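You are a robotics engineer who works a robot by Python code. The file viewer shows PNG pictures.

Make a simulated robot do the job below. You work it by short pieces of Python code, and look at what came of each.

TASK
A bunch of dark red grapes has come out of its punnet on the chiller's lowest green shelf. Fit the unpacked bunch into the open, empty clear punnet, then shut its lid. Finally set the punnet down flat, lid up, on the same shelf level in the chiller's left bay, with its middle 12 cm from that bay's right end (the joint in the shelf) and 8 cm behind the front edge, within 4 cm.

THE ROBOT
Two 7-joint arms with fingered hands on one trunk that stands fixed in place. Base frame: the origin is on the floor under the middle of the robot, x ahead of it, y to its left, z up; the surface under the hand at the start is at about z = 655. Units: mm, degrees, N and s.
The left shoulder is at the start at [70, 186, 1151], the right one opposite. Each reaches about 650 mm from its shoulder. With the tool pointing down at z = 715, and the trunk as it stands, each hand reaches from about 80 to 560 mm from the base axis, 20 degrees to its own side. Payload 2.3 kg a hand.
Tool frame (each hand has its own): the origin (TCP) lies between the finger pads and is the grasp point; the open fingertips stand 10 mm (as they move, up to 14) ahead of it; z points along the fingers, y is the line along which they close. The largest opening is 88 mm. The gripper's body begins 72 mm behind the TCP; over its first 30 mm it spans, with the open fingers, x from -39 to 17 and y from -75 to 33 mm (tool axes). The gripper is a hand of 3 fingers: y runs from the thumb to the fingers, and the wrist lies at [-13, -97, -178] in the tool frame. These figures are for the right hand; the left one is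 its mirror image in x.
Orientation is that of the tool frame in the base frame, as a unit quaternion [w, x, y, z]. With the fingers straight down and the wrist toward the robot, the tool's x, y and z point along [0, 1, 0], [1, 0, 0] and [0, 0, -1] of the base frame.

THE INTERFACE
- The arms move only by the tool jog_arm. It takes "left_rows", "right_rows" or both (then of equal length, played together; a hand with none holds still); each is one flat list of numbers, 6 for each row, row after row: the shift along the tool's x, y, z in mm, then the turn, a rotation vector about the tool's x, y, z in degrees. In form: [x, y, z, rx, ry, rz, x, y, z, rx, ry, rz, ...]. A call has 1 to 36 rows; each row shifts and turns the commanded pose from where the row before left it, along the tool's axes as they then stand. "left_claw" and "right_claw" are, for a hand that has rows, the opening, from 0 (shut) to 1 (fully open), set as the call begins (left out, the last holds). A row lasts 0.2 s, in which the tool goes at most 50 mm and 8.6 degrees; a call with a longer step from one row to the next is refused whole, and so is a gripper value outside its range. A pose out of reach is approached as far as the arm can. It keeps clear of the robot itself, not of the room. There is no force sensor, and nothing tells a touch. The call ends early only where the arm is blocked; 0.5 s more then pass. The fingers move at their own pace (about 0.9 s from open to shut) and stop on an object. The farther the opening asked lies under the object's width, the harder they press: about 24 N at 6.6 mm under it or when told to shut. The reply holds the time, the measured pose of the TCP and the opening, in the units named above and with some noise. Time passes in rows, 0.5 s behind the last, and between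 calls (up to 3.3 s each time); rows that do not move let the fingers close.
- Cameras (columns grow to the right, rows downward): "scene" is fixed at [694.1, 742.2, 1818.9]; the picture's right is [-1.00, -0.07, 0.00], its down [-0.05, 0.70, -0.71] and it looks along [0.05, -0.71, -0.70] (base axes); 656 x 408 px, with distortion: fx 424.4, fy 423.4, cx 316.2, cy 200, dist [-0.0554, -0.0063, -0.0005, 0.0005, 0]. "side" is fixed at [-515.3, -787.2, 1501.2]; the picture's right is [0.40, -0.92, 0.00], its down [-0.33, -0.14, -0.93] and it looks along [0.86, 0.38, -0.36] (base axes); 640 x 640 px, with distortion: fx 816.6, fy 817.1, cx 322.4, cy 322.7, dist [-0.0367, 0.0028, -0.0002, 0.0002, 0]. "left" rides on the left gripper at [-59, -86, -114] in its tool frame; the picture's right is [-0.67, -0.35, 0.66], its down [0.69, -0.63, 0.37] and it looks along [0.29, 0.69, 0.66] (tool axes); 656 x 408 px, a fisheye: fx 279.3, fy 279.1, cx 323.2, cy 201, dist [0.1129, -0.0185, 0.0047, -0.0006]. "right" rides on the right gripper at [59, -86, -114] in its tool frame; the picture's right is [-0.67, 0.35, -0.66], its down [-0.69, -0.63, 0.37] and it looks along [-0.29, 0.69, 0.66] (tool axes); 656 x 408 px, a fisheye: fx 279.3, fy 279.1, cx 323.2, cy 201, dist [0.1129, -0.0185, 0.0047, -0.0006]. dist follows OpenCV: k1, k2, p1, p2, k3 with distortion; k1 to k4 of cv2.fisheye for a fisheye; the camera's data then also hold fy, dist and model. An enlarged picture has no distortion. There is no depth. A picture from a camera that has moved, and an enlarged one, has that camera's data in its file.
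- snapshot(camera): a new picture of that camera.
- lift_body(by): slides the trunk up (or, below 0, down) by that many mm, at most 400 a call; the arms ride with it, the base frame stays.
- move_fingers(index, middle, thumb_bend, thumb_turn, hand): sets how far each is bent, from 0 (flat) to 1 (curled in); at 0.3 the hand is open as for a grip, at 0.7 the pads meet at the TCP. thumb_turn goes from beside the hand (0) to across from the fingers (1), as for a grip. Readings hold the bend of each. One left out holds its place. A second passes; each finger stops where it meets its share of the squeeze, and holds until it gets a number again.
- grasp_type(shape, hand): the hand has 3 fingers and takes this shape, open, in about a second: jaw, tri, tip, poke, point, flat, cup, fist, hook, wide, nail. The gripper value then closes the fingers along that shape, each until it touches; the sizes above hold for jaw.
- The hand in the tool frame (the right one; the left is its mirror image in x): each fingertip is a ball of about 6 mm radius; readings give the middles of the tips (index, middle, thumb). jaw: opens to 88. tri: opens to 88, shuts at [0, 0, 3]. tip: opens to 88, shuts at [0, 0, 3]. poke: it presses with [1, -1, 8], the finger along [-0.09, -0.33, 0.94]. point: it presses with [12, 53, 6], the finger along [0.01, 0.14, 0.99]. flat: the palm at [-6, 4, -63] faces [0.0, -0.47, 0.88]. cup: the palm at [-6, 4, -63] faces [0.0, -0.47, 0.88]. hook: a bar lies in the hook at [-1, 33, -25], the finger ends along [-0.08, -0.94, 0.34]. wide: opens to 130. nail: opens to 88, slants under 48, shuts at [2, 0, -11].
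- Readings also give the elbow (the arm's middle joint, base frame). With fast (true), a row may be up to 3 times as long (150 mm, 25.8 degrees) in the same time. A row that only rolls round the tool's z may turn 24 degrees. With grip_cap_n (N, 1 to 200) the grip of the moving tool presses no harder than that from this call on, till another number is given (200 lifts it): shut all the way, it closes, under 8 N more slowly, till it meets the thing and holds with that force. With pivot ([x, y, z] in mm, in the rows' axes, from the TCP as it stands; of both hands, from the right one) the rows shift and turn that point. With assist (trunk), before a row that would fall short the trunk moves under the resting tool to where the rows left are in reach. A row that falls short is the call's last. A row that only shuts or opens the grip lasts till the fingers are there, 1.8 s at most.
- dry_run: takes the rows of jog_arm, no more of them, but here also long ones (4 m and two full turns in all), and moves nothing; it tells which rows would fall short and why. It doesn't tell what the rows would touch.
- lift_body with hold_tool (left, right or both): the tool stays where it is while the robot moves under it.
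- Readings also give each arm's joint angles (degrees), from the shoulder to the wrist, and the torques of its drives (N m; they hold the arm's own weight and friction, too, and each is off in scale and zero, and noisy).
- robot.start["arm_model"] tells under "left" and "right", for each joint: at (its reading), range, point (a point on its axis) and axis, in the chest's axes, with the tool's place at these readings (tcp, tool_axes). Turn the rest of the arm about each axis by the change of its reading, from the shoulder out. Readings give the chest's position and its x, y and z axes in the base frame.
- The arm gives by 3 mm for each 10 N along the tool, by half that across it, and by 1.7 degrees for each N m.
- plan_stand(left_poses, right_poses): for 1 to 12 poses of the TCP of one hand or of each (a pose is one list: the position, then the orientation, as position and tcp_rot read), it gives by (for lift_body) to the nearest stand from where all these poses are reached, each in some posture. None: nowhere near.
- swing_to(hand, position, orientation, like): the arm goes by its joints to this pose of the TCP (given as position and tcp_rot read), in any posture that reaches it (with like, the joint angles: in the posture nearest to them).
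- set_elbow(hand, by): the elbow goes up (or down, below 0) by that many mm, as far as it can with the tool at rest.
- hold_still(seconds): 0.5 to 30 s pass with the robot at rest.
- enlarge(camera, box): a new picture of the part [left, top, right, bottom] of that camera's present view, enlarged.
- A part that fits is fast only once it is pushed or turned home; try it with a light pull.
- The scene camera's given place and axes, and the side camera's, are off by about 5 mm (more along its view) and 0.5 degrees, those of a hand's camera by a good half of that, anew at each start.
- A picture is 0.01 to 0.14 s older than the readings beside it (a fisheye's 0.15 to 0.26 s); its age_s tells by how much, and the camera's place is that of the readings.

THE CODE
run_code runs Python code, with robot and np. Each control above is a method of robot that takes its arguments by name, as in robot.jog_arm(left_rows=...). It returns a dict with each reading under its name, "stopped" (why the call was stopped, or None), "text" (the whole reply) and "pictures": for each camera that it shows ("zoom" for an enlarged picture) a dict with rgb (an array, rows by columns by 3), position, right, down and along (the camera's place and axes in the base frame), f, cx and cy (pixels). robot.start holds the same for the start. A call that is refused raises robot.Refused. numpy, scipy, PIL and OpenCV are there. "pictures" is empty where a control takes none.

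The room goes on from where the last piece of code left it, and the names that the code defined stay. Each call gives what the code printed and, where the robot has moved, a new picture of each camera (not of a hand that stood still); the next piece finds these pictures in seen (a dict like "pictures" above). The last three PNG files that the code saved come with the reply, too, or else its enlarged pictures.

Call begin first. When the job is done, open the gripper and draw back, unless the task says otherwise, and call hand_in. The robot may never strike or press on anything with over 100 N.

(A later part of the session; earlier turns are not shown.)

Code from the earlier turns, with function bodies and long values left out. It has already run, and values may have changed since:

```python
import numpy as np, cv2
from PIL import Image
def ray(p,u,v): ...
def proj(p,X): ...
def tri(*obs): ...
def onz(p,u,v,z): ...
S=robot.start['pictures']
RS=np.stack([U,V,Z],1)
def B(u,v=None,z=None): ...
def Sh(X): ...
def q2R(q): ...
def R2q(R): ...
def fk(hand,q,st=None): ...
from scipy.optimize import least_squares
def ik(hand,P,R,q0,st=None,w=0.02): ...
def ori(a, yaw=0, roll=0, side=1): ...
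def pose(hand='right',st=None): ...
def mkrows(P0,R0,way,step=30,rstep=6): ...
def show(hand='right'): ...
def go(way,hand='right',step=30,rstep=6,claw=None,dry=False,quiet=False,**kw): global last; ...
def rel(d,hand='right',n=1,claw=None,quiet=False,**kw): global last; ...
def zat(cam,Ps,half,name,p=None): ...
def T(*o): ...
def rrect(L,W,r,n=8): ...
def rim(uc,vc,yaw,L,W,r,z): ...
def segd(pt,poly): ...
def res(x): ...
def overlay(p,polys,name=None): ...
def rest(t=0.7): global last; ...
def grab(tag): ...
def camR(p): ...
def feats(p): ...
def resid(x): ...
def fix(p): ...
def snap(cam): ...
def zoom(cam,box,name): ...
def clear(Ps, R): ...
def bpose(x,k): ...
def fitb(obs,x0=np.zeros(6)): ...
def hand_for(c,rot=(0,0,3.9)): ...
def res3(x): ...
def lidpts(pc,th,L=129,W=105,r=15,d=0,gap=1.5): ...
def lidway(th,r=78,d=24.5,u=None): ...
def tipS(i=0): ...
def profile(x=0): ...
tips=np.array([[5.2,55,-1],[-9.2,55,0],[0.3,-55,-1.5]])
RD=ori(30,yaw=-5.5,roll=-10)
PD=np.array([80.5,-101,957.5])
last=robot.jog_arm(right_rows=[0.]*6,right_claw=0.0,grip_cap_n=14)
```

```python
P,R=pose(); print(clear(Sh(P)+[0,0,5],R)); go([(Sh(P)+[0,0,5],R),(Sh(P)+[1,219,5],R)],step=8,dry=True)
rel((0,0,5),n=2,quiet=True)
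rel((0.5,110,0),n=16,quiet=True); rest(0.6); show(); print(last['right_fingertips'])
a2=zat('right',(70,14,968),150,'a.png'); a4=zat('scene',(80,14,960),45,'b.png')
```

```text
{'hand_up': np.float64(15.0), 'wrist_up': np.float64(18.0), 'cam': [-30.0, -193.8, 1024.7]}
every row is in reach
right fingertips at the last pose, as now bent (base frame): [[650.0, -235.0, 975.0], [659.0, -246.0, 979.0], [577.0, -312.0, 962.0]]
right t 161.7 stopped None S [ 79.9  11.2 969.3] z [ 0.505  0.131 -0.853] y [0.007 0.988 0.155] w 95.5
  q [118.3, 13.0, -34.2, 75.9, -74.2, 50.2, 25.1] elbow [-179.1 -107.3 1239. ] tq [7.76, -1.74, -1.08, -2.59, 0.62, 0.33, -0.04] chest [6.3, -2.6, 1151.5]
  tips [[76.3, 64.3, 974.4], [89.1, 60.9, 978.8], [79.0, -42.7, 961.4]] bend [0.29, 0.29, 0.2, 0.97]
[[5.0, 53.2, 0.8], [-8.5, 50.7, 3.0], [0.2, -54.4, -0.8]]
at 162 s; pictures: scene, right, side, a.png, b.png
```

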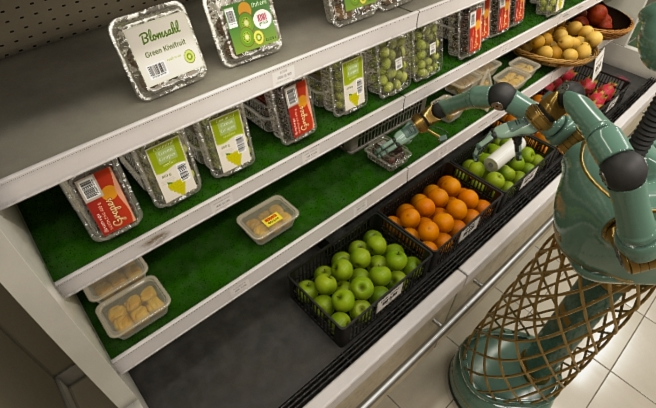

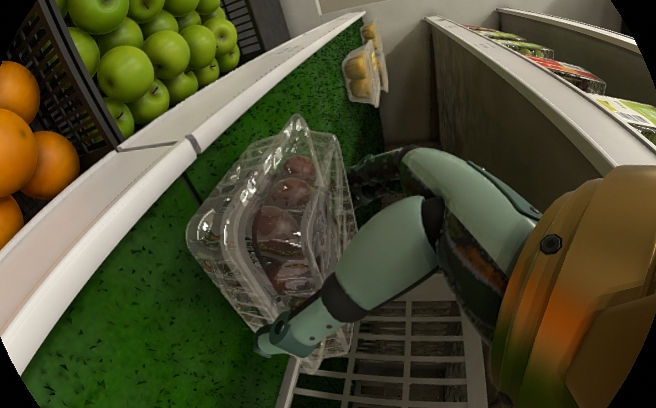

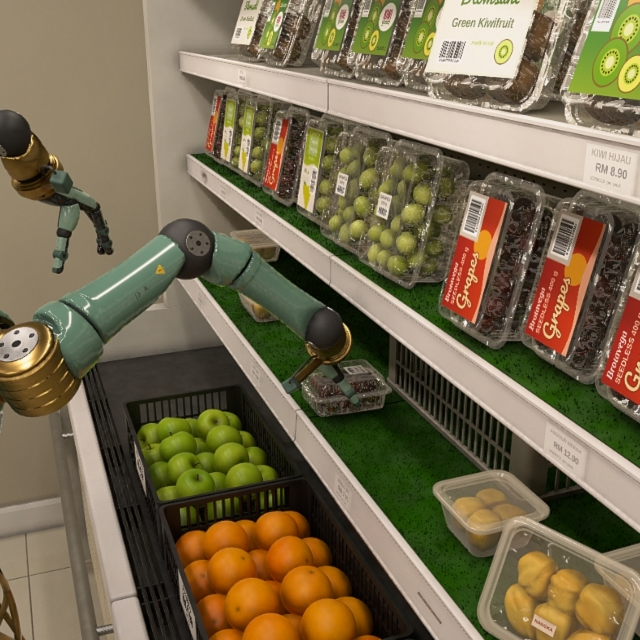

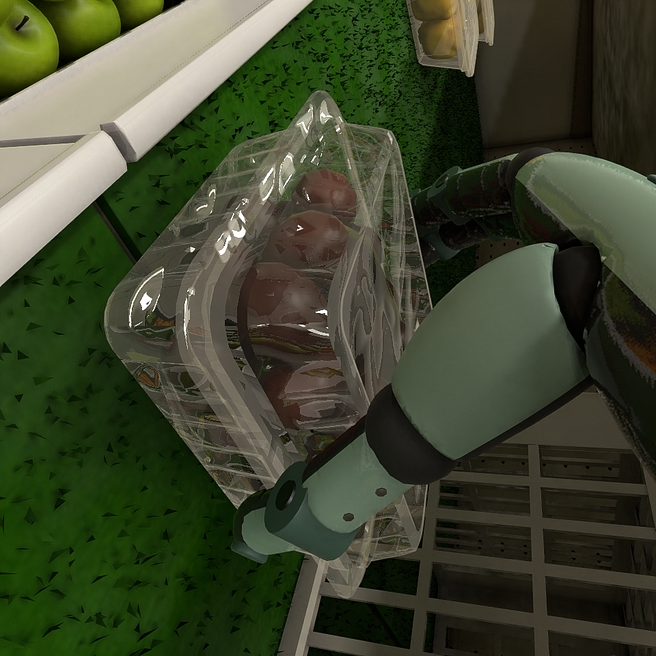

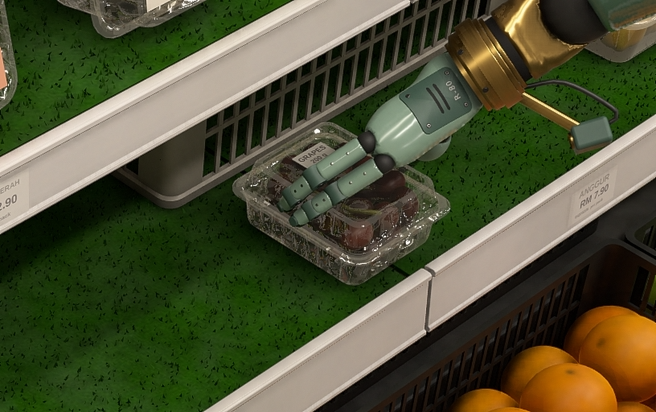

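```python
rel((1,109,0),n=16,quiet=True); rest(0.5); show()
rel((0,0,-7),n=4,quiet=True); rest(0.5); show()
rel((0,0,-3),n=2,quiet=True); rest(0.5); show()
a2=zat('right',(70,121,958),150,'a.png'); a4=zat('scene',(80,121,955),45,'b.png'); a3=zat('side',(80,121,955),60,'c.png')
```

```text
right t 166.3 stopped None S [ 80.5 119.6 968.5] z [ 0.505  0.129 -0.853] y [0.007 0.988 0.154] w 95.5
  q [106.4, 3.6, -32.0, 51.2, -79.7, 38.9, 50.4] elbow [-192.2  -61.2 1197.3] tq [9.02, -0.52, -1.11, -2.6, 0.59, 0.01, -0.07] chest [6.6, -3.1, 1151.8]
  tips [[77.0, 172.7, 973.5], [89.7, 169.3, 978.0], [79.4, 66.5, 961.2]] bend [0.29, 0.29, 0.21, 0.97]
right t 168.0 stopped None S [ 82.2 119.3 963.3] z [ 0.505  0.129 -0.853] y [0.007 0.988 0.154] w 95.5
  q [105.2, 4.0, -31.7, 50.3, -79.2, 38.6, 49.9] elbow [-188.9  -65.8 1189.9] tq [8.89, -0.3, -0.99, -2.61, 0.57, 0.04, -0.04] chest [6.6, -3.1, 1151.8]
  tips [[78.7, 172.4, 968.3], [91.4, 169.1, 972.8], [81.1, 66.2, 956.0]] bend [0.29, 0.29, 0.21, 0.97]
right t 169.2 stopped None S [ 81.9 119.6 960.8] z [ 0.505  0.124 -0.854] y [0.006 0.989 0.147] w 95.5
  q [104.2, 4.1, -32.0, 48.9, -79.7, 38.4, 50.9] elbow [-188.   -65.4 1187.1] tq [6.6, 0.08, -0.95, -1.84, 0.13, -0.05, -0.08] chest [5.6, -1.8, 1152.0]
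  tips [[78.3, 172.8, 965.4], [91.7, 170.7, 970.6], [80.8, 66.5, 953.9]] bend [0.29, 0.29, 0.21, 0.97]
at 169 s; pictures: scene, right, side, a.png, b.png, c.png
```

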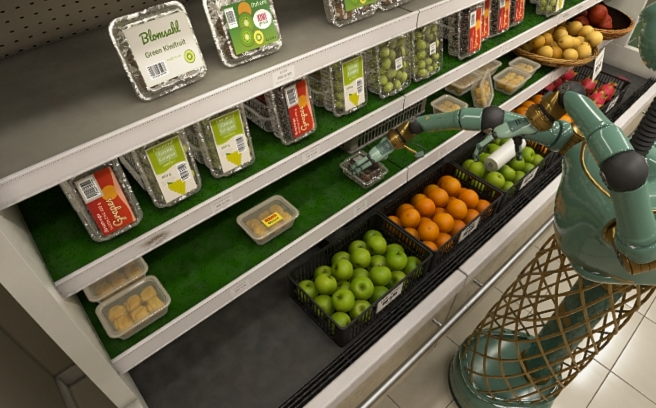

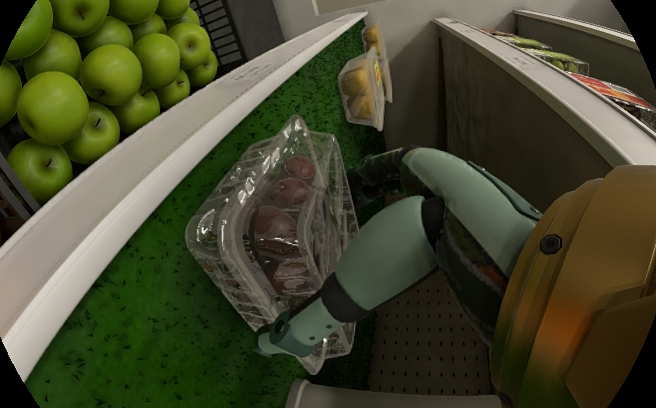

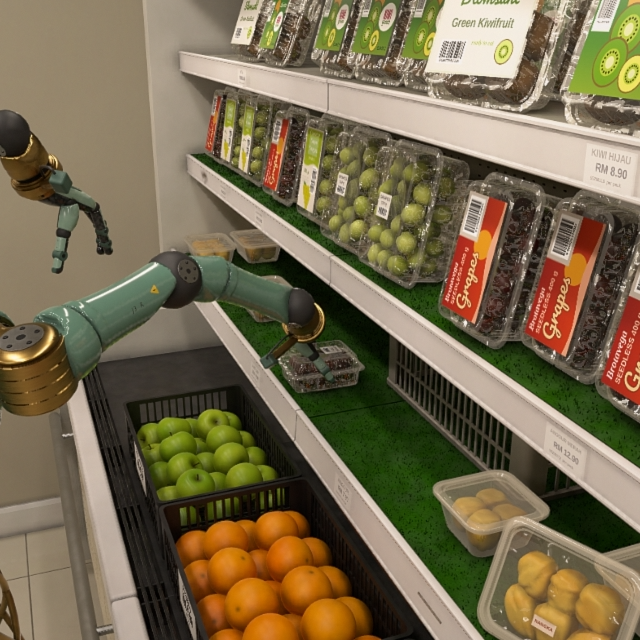

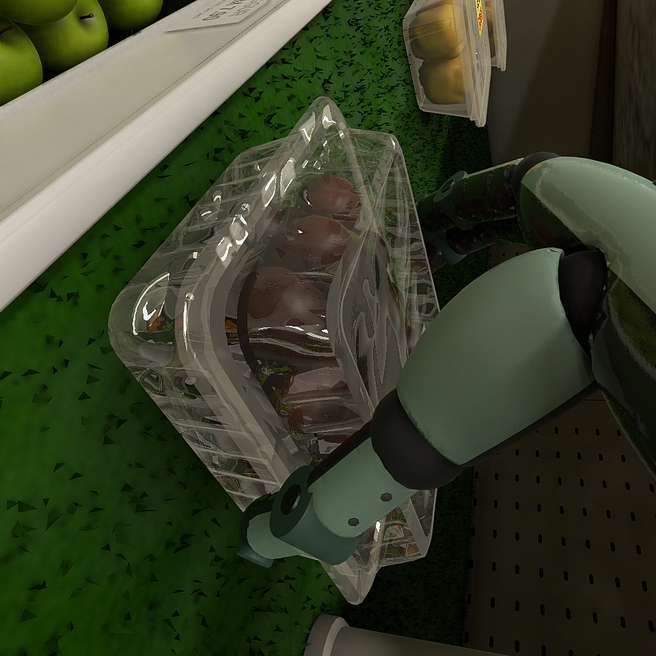

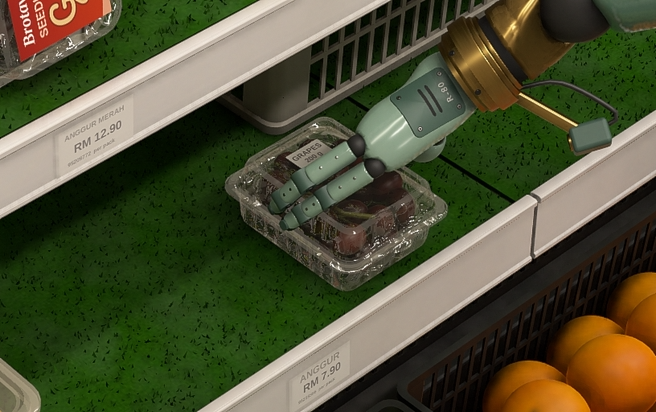

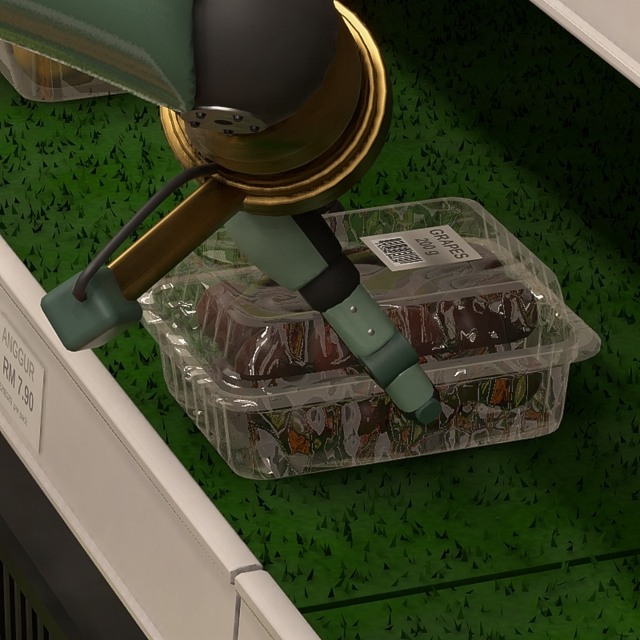

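```python
last=robot.jog_arm(right_rows=[0.]*18,right_claw=1.0); rest(0.6); show()
P,R=pose(); p0=Sh(P)
w=[(p0+[-10,-2,16],R),(p0+[-35,-3,42],ori(36,yaw=-5.5,roll=-6)),((-10,110,1050),ori(35,yaw=-25))]
for p,r in w: print(clear(p,r))
go(w[:2],step=6,rstep=2,quiet=True); go(w[2:],step=15,rstep=4,quiet=True); rest(1); show()
d1=zat('right',(70,90,950),110,'a.png')
go([((-20,90,1075),ori(25,yaw=-48))],step=15,rstep=4,quiet=True); rest(1); show()
d2=zat('right',(70,90,950),110,'b.png'); d3=zat('side',(80,121,955),55,'c.png')
```

```text
right t 171.5 stopped None S [ 83.3 118.4 960.2] z [ 0.504  0.123 -0.855] y [0.007 0.989 0.146] w 129.9
  q [104.1, 4.2, -32.0, 48.7, -79.9, 38.5, 51.0] elbow [-189.6  -63.9 1187.9] tq [7.73, -0.6, -0.89, -2.12, 0.41, 0.03, -0.03] chest [5.9, -3.3, 1151.5]
  tips [[73.8, 187.0, 977.7], [86.5, 186.9, 984.9], [76.8, 47.3, 960.1]] bend [0.13, 0.15, 0.0, 1.0]
{'hand_up': np.float64(15.0), 'wrist_up': np.float64(22.0), 'cam': [-35.7, 22.0, 1031.7]}
{'hand_up': np.float64(31.0), 'wrist_up': np.float64(65.0), 'cam': [-69.6, 28.9, 1052.0]}
{'hand_up': np.float64(54.0), 'wrist_up': np.float64(149.0), 'cam': [-149.4, 80.1, 1109.5]}
right t 178.2 stopped None S [ -10.   110.9 1049.4] z [ 0.521 -0.24  -0.819] y [0.422 0.907 0.003] w 129.9
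  q [140.0, -1.4, 4.1, 86.5, -72.2, -17.9, 35.1] elbow [-254.6  -84.4 1310.3] tq [6.58, -0.51, -0.17, -2.39, -0.02, 0.06, -0.03] chest [5.5, -1.2, 1151.9]
  tips [[10.1, 179.1, 1056.1], [21.4, 174.9, 1064.2], [-45.9, 49.9, 1058.9]] bend [0.13, 0.15, 0.0, 1.0]
right t 180.8 stopped None S [ -20.9   88.2 1075.5] z [ 0.284 -0.317 -0.905] y [ 0.738  0.675 -0.005] w 129.9
  q [142.2, 1.2, 9.4, 79.6, -55.7, -38.7, 36.4] elbow [-255.5  -92.2 1317.6] tq [6.34, -0.12, 0.09, -2.24, -0.17, 0.13, -0.02] chest [4.8, -0.9, 1151.3]
  tips [[24.9, 142.5, 1083.3], [34.5, 133.5, 1089.3], [-76.2, 44.4, 1086.6]] bend [0.13, 0.15, 0.0, 1.0]
at 181 s; pictures: scene, right, side, a.png, b.png, c.png
```

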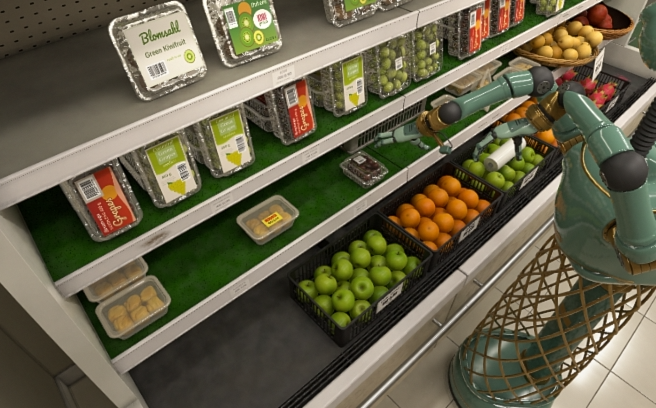

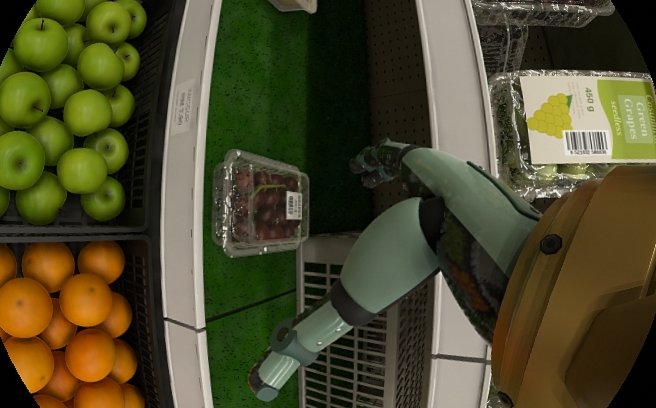

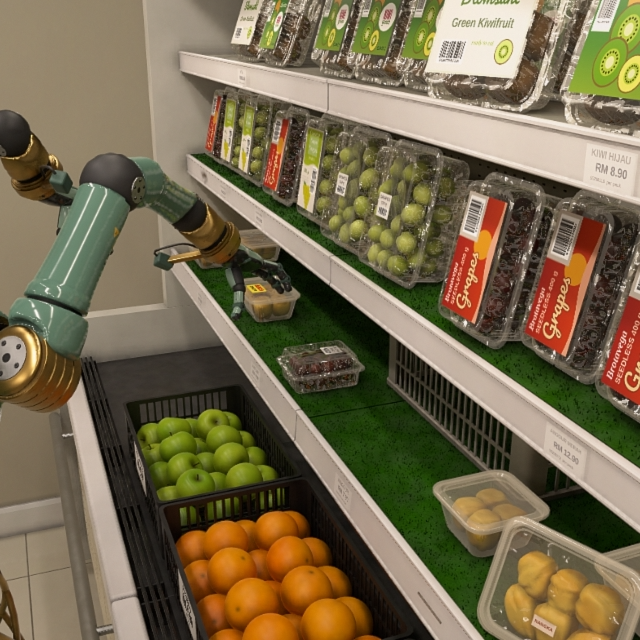

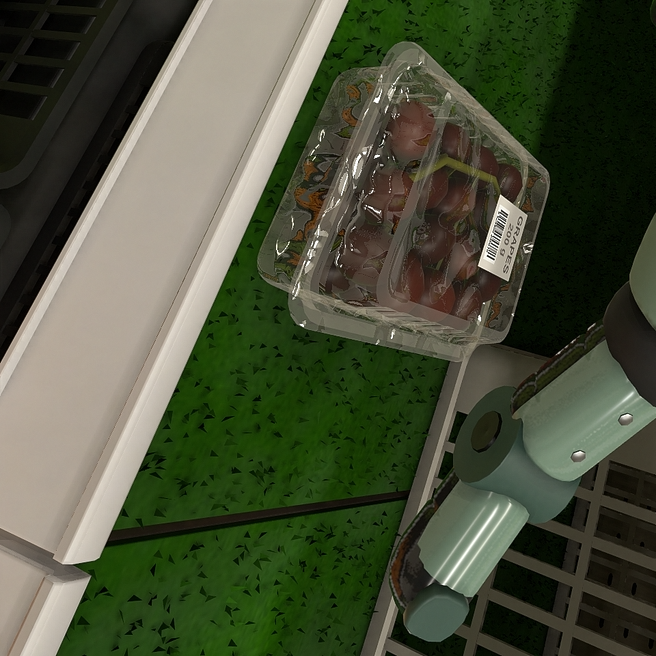

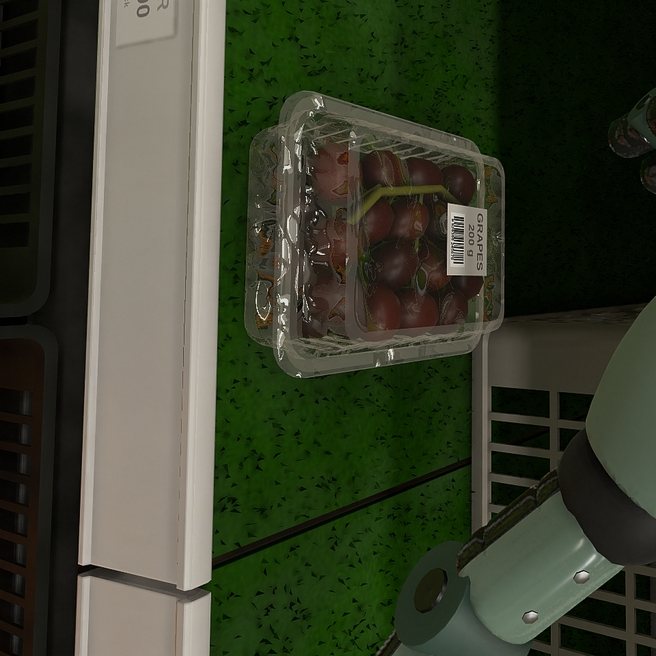

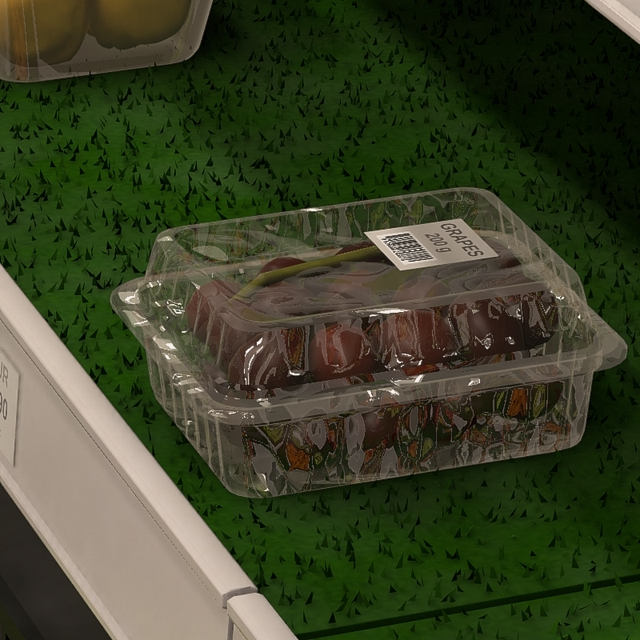

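```python
obs=[(d1,[(405,42),(386,56),(422,52),(289,305),(298,327),(380,346),(455,361)]),(d2,[(305,91),(282,108),(380,112),(460,137),(277,350),(295,377),(380,367),(470,352)])]
s=least_squares(res3,[82,121,0,956],loss='soft_l1');print('punnet',s.x.round(1),np.round(s.fun,1))
print('joint on floor',[Sh(onz(p,u,v,925)) for p,u,v in [(d1,115,537),(d1,403,496),(d2,218,563),(d2,468,462)]])
print('lip front top',T((d1,54,560),(d2,178,588)),'lip back top',T((d1,98,560),(d2,210,582)))
print('label z',T((d1,479,266),(d2,447,274)),T((d1,499,195),(d2,447,203)))
go([((-110,40,1110),ori(20,yaw=-45))],step=20,rstep=4,quiet=True); rest(2); show()
n=snap('side'); m=snap('scene')
Image.fromarray(np.hstack([S['side']['rgb'],n['rgb']])).save('a.png')
Image.fromarray(np.vstack([S['scene']['rgb'],m['rgb']])).save('b.png')
e1=zat('right',(50,100,957),55,'c.png')
```

```text
punnet [8.410e+01 1.195e+02 1.000e-01 9.550e+02] [0.  0.  0.7 0.9 0.7 0.1 0.2 0.8 0.1 0.8 0.1 1.2 0.5 0.  1. ]
joint on floor [array([ 24.7,   1.8, 925. ]), array([178. ,   1.9, 925. ]), array([ 22.6,   1.1, 925. ]), array([181.4,   1.3, 925. ])]
lip front top (array([-3.000e-01,  2.800e+00,  9.356e+02]), [0.1, 0.1]) lip back top (array([  6.5,   3.7, 942.1]), [0.1, 0.1])
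label z (array([ 91.4, 104.9, 975.9]), [0.1, 0.1]) (array([ 94.2, 135.3, 973.6]), [0.0, 0.0])
right t 184.5 stopped None S [-109.5   41.2 1107.3] z [ 0.241 -0.241 -0.94 ] y [0.712 0.702 0.003] w 129.9
  q [168.1, 2.5, 12.4, 110.4, -54.4, -34.1, 43.8] elbow [-313.6 -160.2 1369.3] tq [4.17, 0.16, 0.04, -2.38, -0.12, 0.1, -0.01] chest [4.5, -1.9, 1151.5]
  tips [[-65.3, 96.6, 1116.4], [-55.0, 87.5, 1121.2], [-162.4, -5.4, 1118.3]] bend [0.13, 0.15, 0.0, 1.0]
at 184 s; pictures: scene, right, side, a.png, b.png, c.png
```

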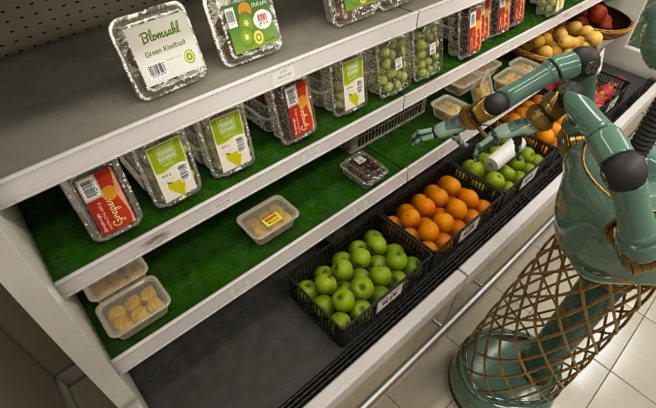

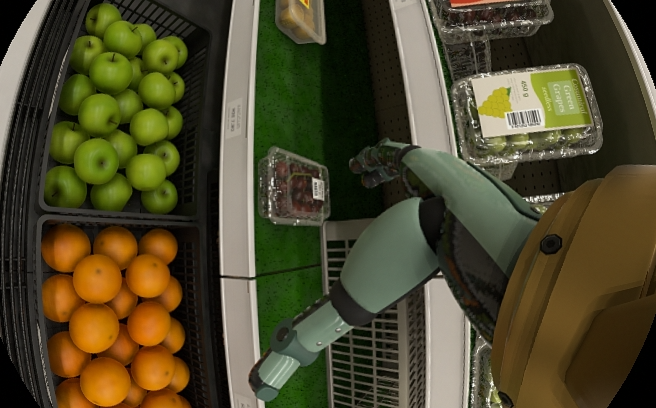

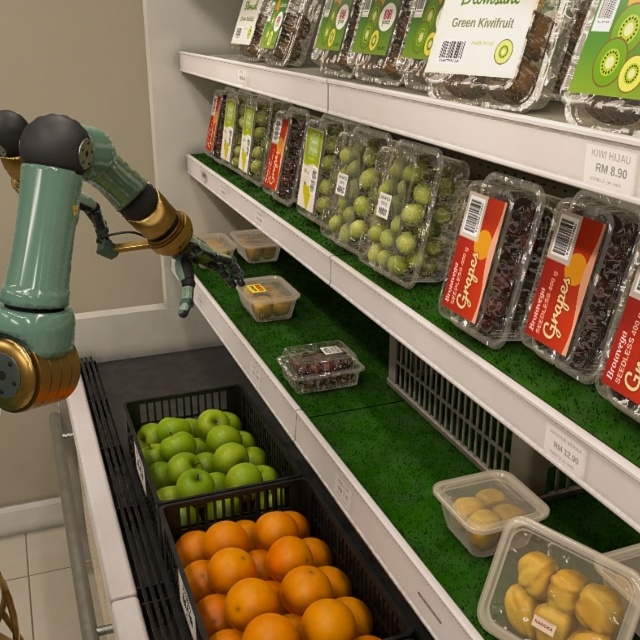

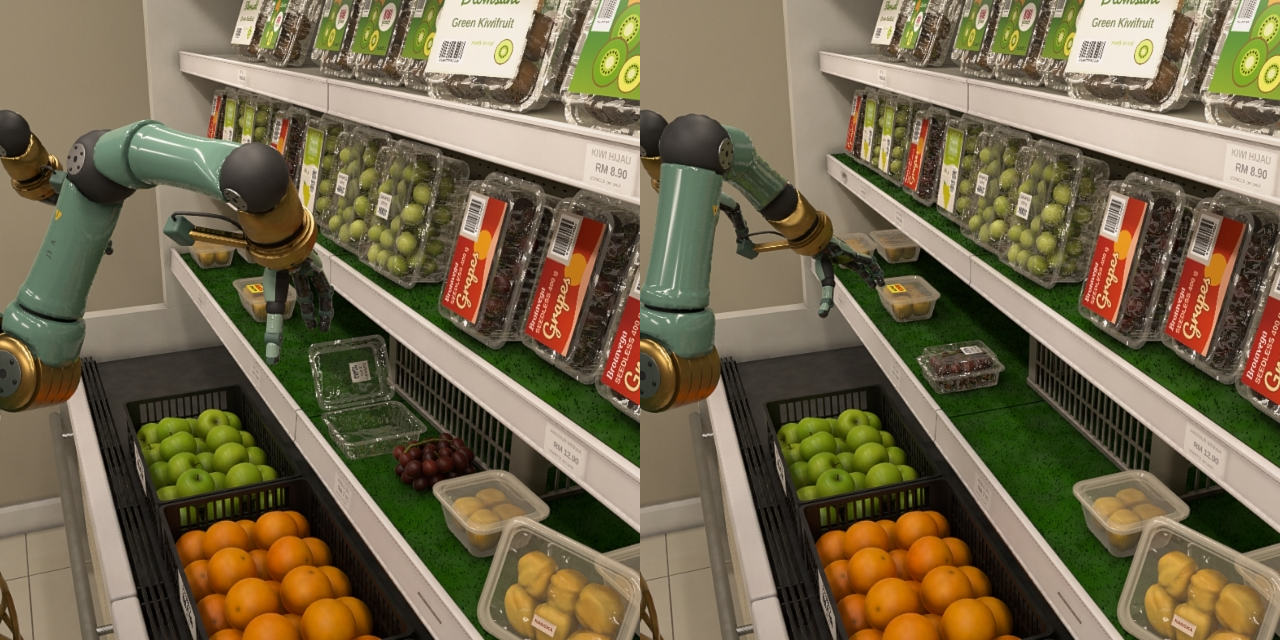

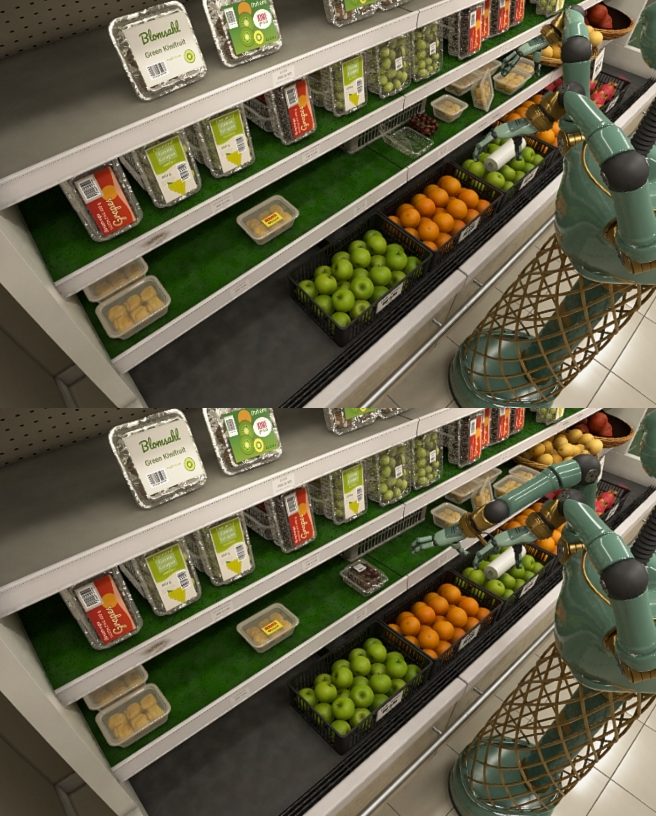

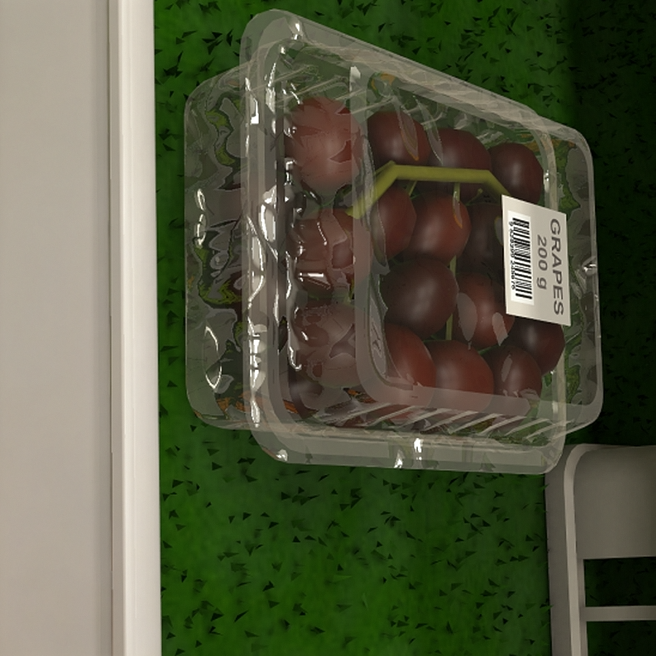

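```python
RV=ori(62,yaw=-40)
w=[((-60,90,1040),ori(45,yaw=-42)),((-55,95,958),RV)]
print(clear(*w[1])); go(w,dry=True)
go(w,step=15,rstep=4,claw=0.6,quiet=True); rest(1); show()
f=snap('right'); print(Sh(f['position']))
e1=zat('right',(20,119.5,957),85,'a.png',f); e2=zat('right',(25,75,957),35,'b.png',f); e3=zat('right',(25,164,957),35,'c.png',f)
```

```text
{'hand_up': np.float64(158.0), 'wrist_up': np.float64(258.0), 'cam': [-208.6, 111.6, 959.4]}
right hand would fall short: row 4, 5, 6, 7, 8 (row 4: the arm would meet the other arm; short by 7.0 mm and 2.0 degrees; the last pose is in reach with the trunk moved by 100.0 mm; with assist the robot looks for a place from which the rows are in reach)
right fingertips at the last pose, as now bent (base frame): [[572.0, -178.0, 962.0], [573.0, -186.0, 975.0], [432.0, -193.0, 966.0]]
right t 188.2 stopped None S [ -72.6   76.3 1058.4] z [ 0.46  -0.419 -0.783] y [0.677 0.736 0.003] w 79.8
  q [145.9, -0.5, 21.3, 99.6, -85.6, -49.1, 62.3] elbow [-272.6  -95.4 1330.6] tq [5.61, 0.66, 0.26, -1.96, -0.22, -0.17, -0.04] chest [5.7, -1.1, 1153.3]
  tips [[-43.2, 110.6, 1053.6], [-36.8, 103.6, 1061.0], [-104.2, 42.2, 1057.3]] bend [0.34, 0.35, 0.17, 0.98]
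[-218.5   90.6 1112. ]
at 188 s; pictures: scene, right, side, a.png, b.png, c.png
```

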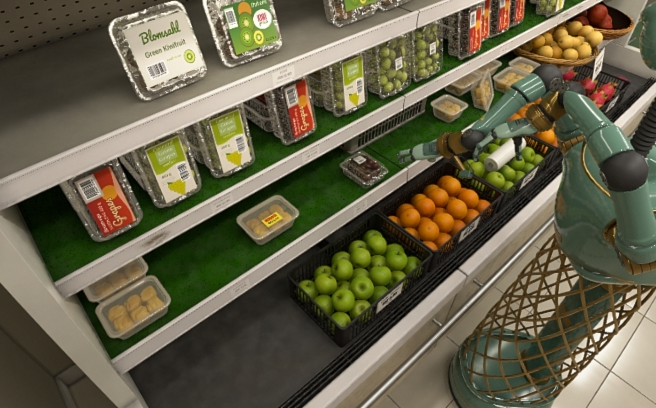

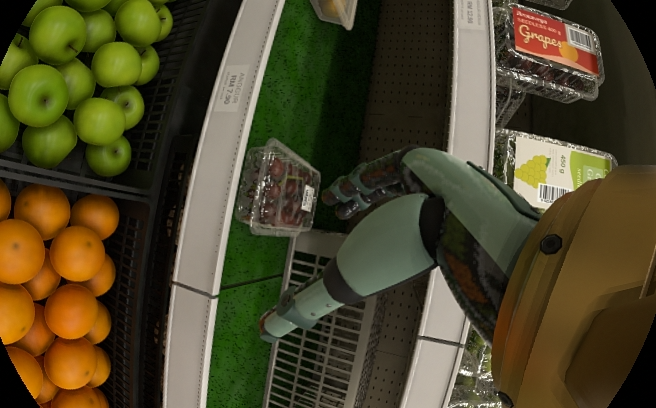

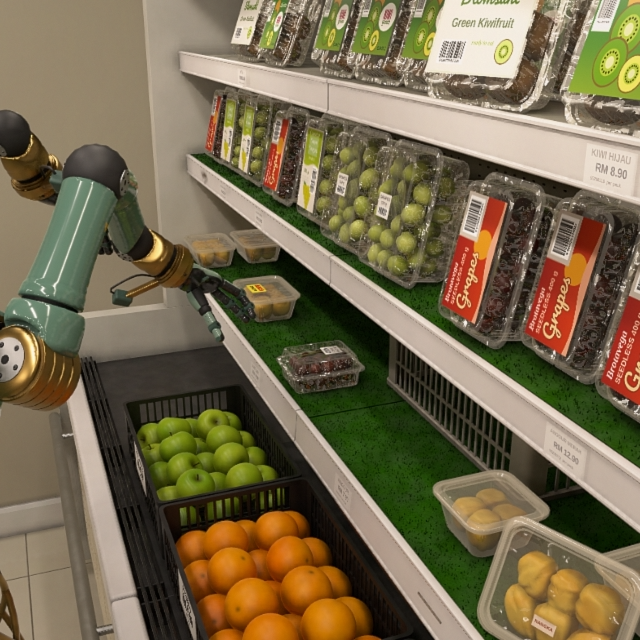

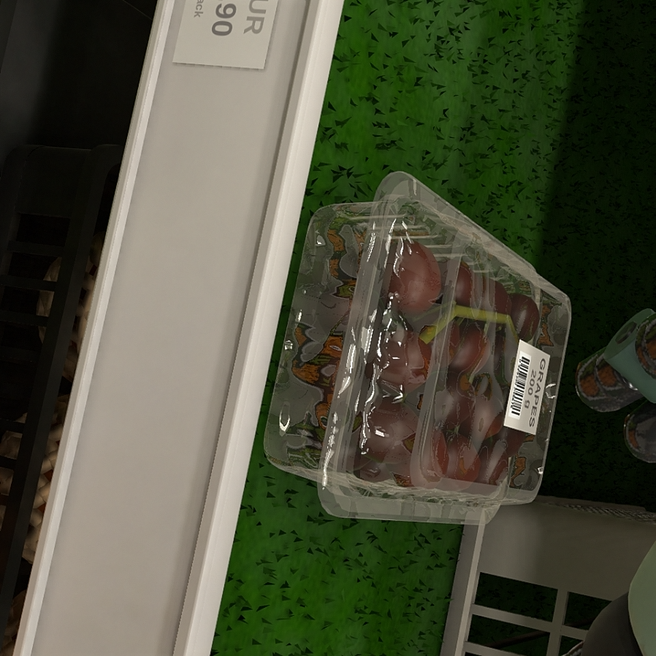

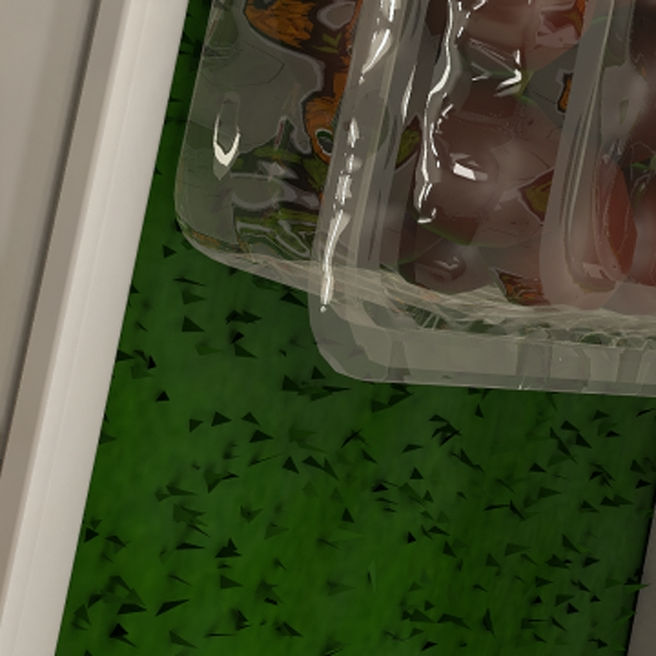

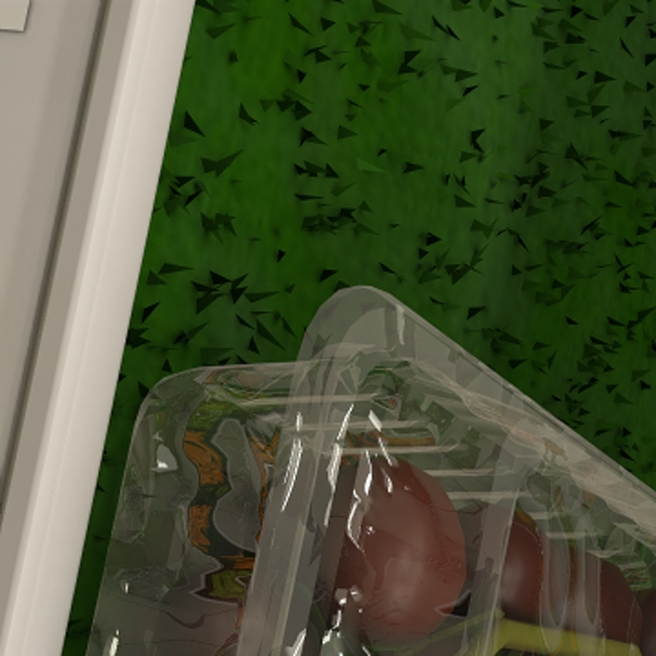

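```python
RV=ori(62,yaw=-25)
w=[((-30,60,1030),ori(40,yaw=-30)),((-30,80,985),ori(52,yaw=-25)),((-32,100,960),RV)]
print(clear(*w[-1]))
P0,R0=pose(); rows=mkrows(P0,R0,[(B(p),r) for p,r in w],15,4)
txt=robot.dry_run(right_rows=[float(x) for x in np.ravel(rows)])['text']; print(txt)
if txt.startswith('every row'):
    go(w,step=15,rstep=4,quiet=True); rest(1); show()
    f=snap('right'); print(Sh(f['position']))
    e1=zat('right',(20,119.5,957),85,'a.png',f); e2=zat('right',(25,75,957),35,'b.png',f); e3=zat('right',(25,164,957),35,'c.png',f)
```

```text
{'hand_up': np.float64(149.0), 'wrist_up': np.float64(236.0), 'cam': [-184.7, 76.3, 961.4]}
every row is in reach
right fingertips at the last pose, as now bent (base frame): [[565.0, -194.0, 956.0], [567.0, -200.0, 969.0], [480.0, -226.0, 961.0]]
right t 192.0 stopped None S [-33.   99.9 962.9] z [ 0.798 -0.378 -0.47 ] y [ 0.428  0.904 -0.   ] w 79.8
  q [119.1, -9.1, 12.8, 95.2, -125.9, -57.6, 82.9] elbow [-249.4  -25.5 1241. ] tq [6.31, 0.48, 0.0, -1.62, -0.12, -0.46, -0.04] chest [6.1, -0.9, 1152.8]
  tips [[-13.2, 140.5, 957.7], [-8.3, 137.4, 968.3], [-52.7, 57.8, 962.0]] bend [0.34, 0.35, 0.17, 0.98]
[-187.2   73.9  963.4]
at 192 s; pictures: scene, right, side, a.png, b.png, c.png
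```

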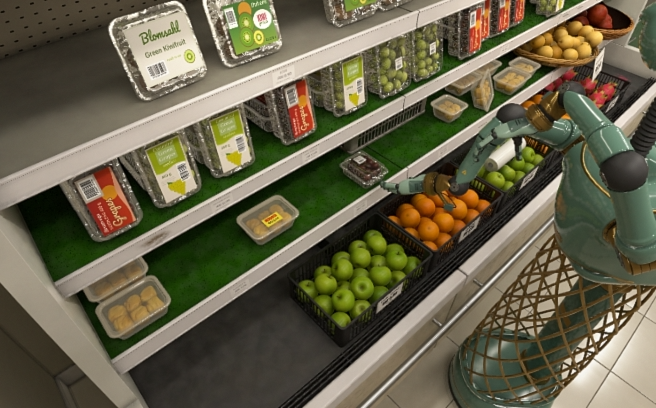

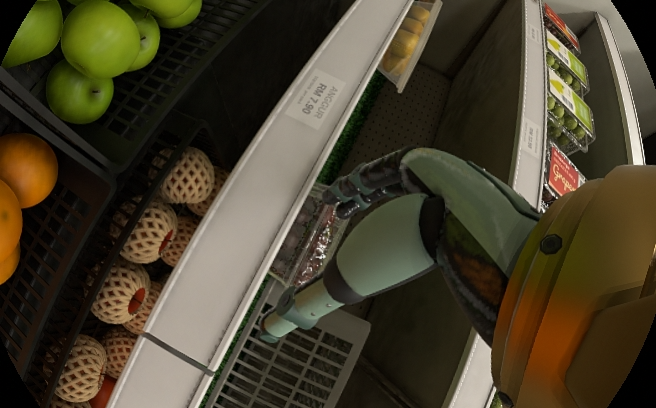

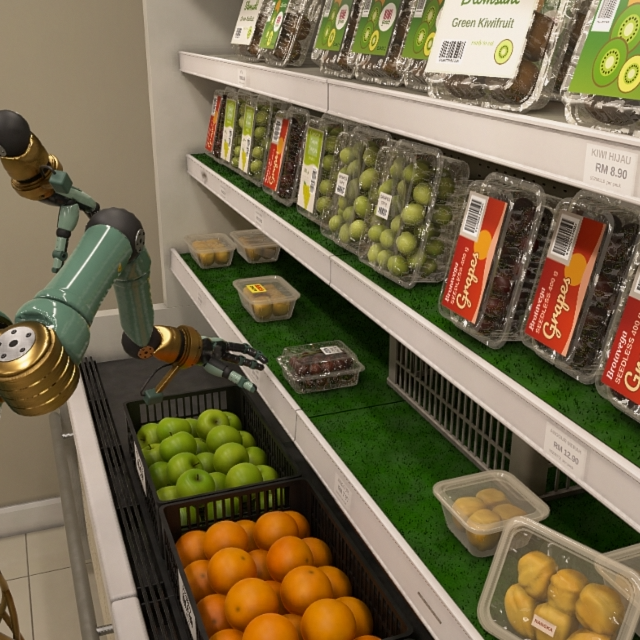

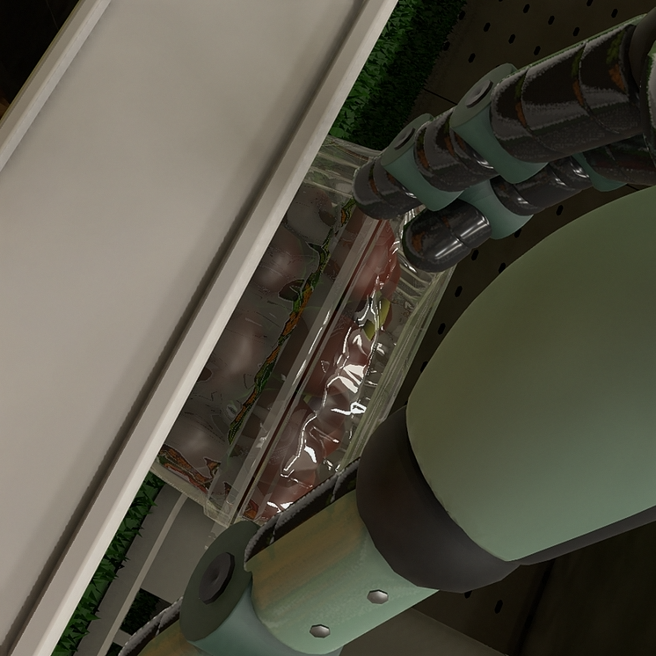

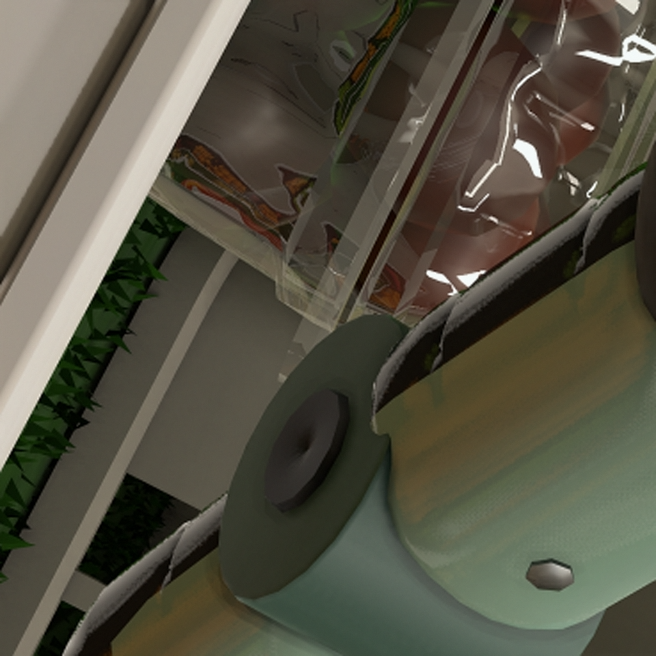

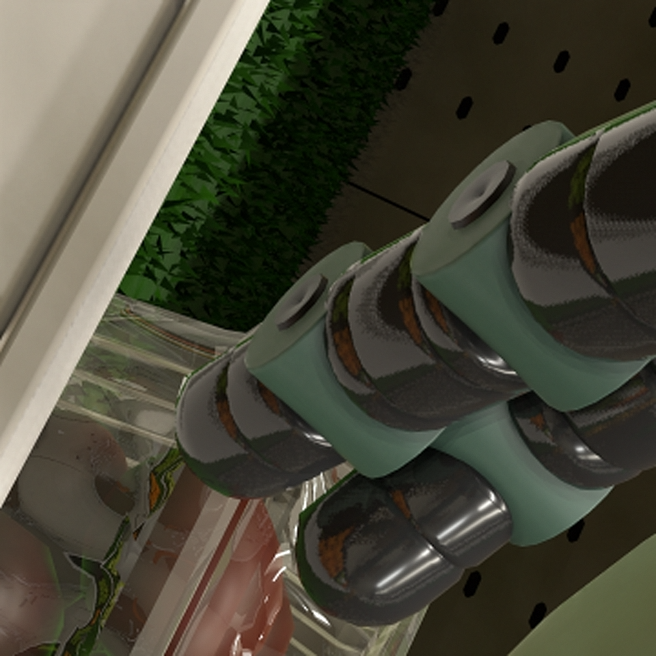

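```python
w=[((-40,70,1000),ori(50,yaw=-28)),((-50,40,1060),ori(30,yaw=-40)),((-100,30,1100),ori(20,yaw=-45))]
P0,R0=pose(); rows=mkrows(P0,R0,[(B(p),r) for p,r in w],15,4)
txt=robot.dry_run(right_rows=[float(x) for x in np.ravel(rows)])['text']; print(txt)
if txt.startswith('every row'):
    go(w,step=15,rstep=4,quiet=True)
    last=robot.grasp_type(shape='jaw',hand='right'); rest(2); show()
    d3=zat('side',(80,121,955),55,'c.png')
```

```text
every row is in reach
right fingertips at the last pose, as now bent (base frame): [[470.0, -207.0, 1094.0], [470.0, -220.0, 1099.0], [379.0, -211.0, 1097.0]]
right t 198.3 stopped None S [ -98.6   30.1 1097. ] z [ 0.244 -0.24  -0.94 ] y [0.706 0.708 0.003] w 87.5
  q [164.1, 17.7, 20.9, 113.1, -75.3, -44.7, 55.1] elbow [-271.5 -190.9 1359.2] tq [4.07, -0.75, 0.92, -2.18, -0.19, 0.05, -0.05] chest [5.4, -1.5, 1152.5]
  tips [[-66.0, 67.5, 1093.4], [-55.0, 58.7, 1095.9], [-133.9, -5.7, 1095.1]] bend [0.3, 0.3, 0.33, 0.97]
at 198 s; pictures: scene, right, side, c.png
```

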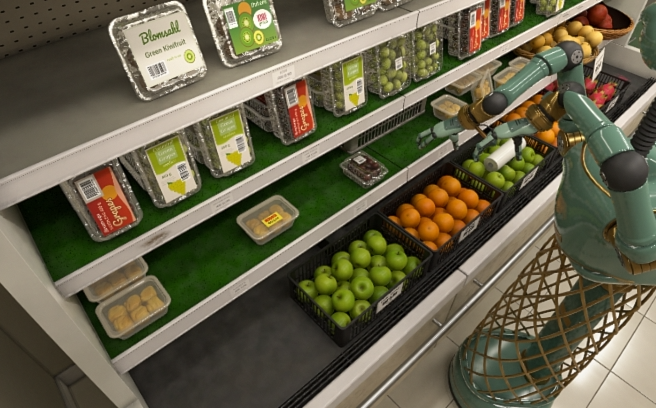

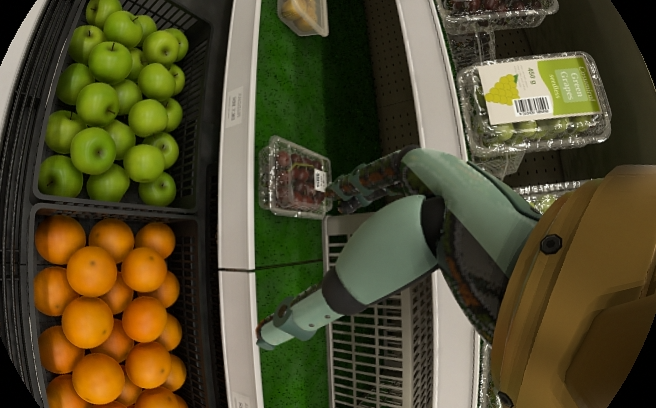

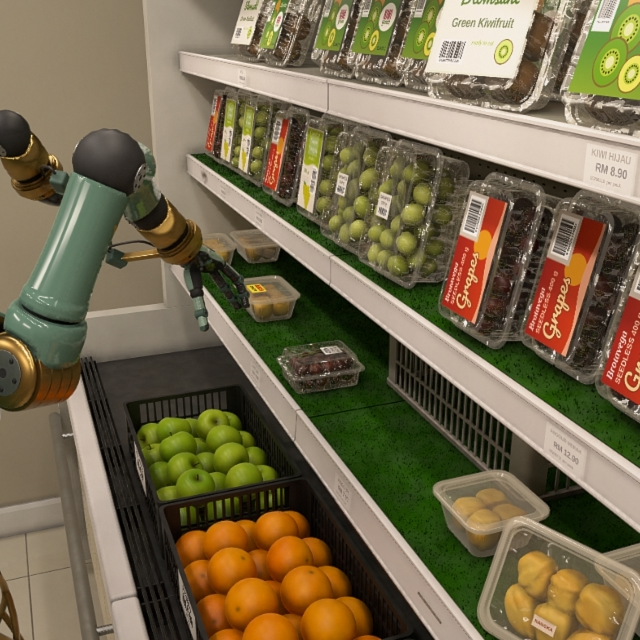

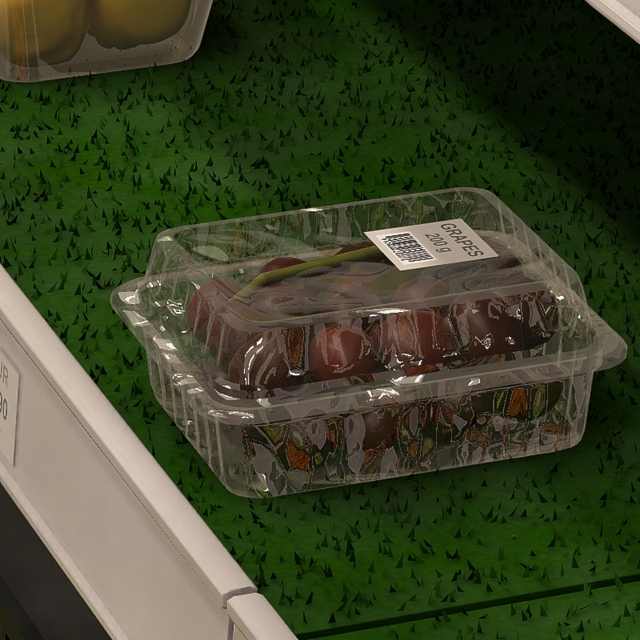

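Request:
hand_in()

```text
Handed in.
```

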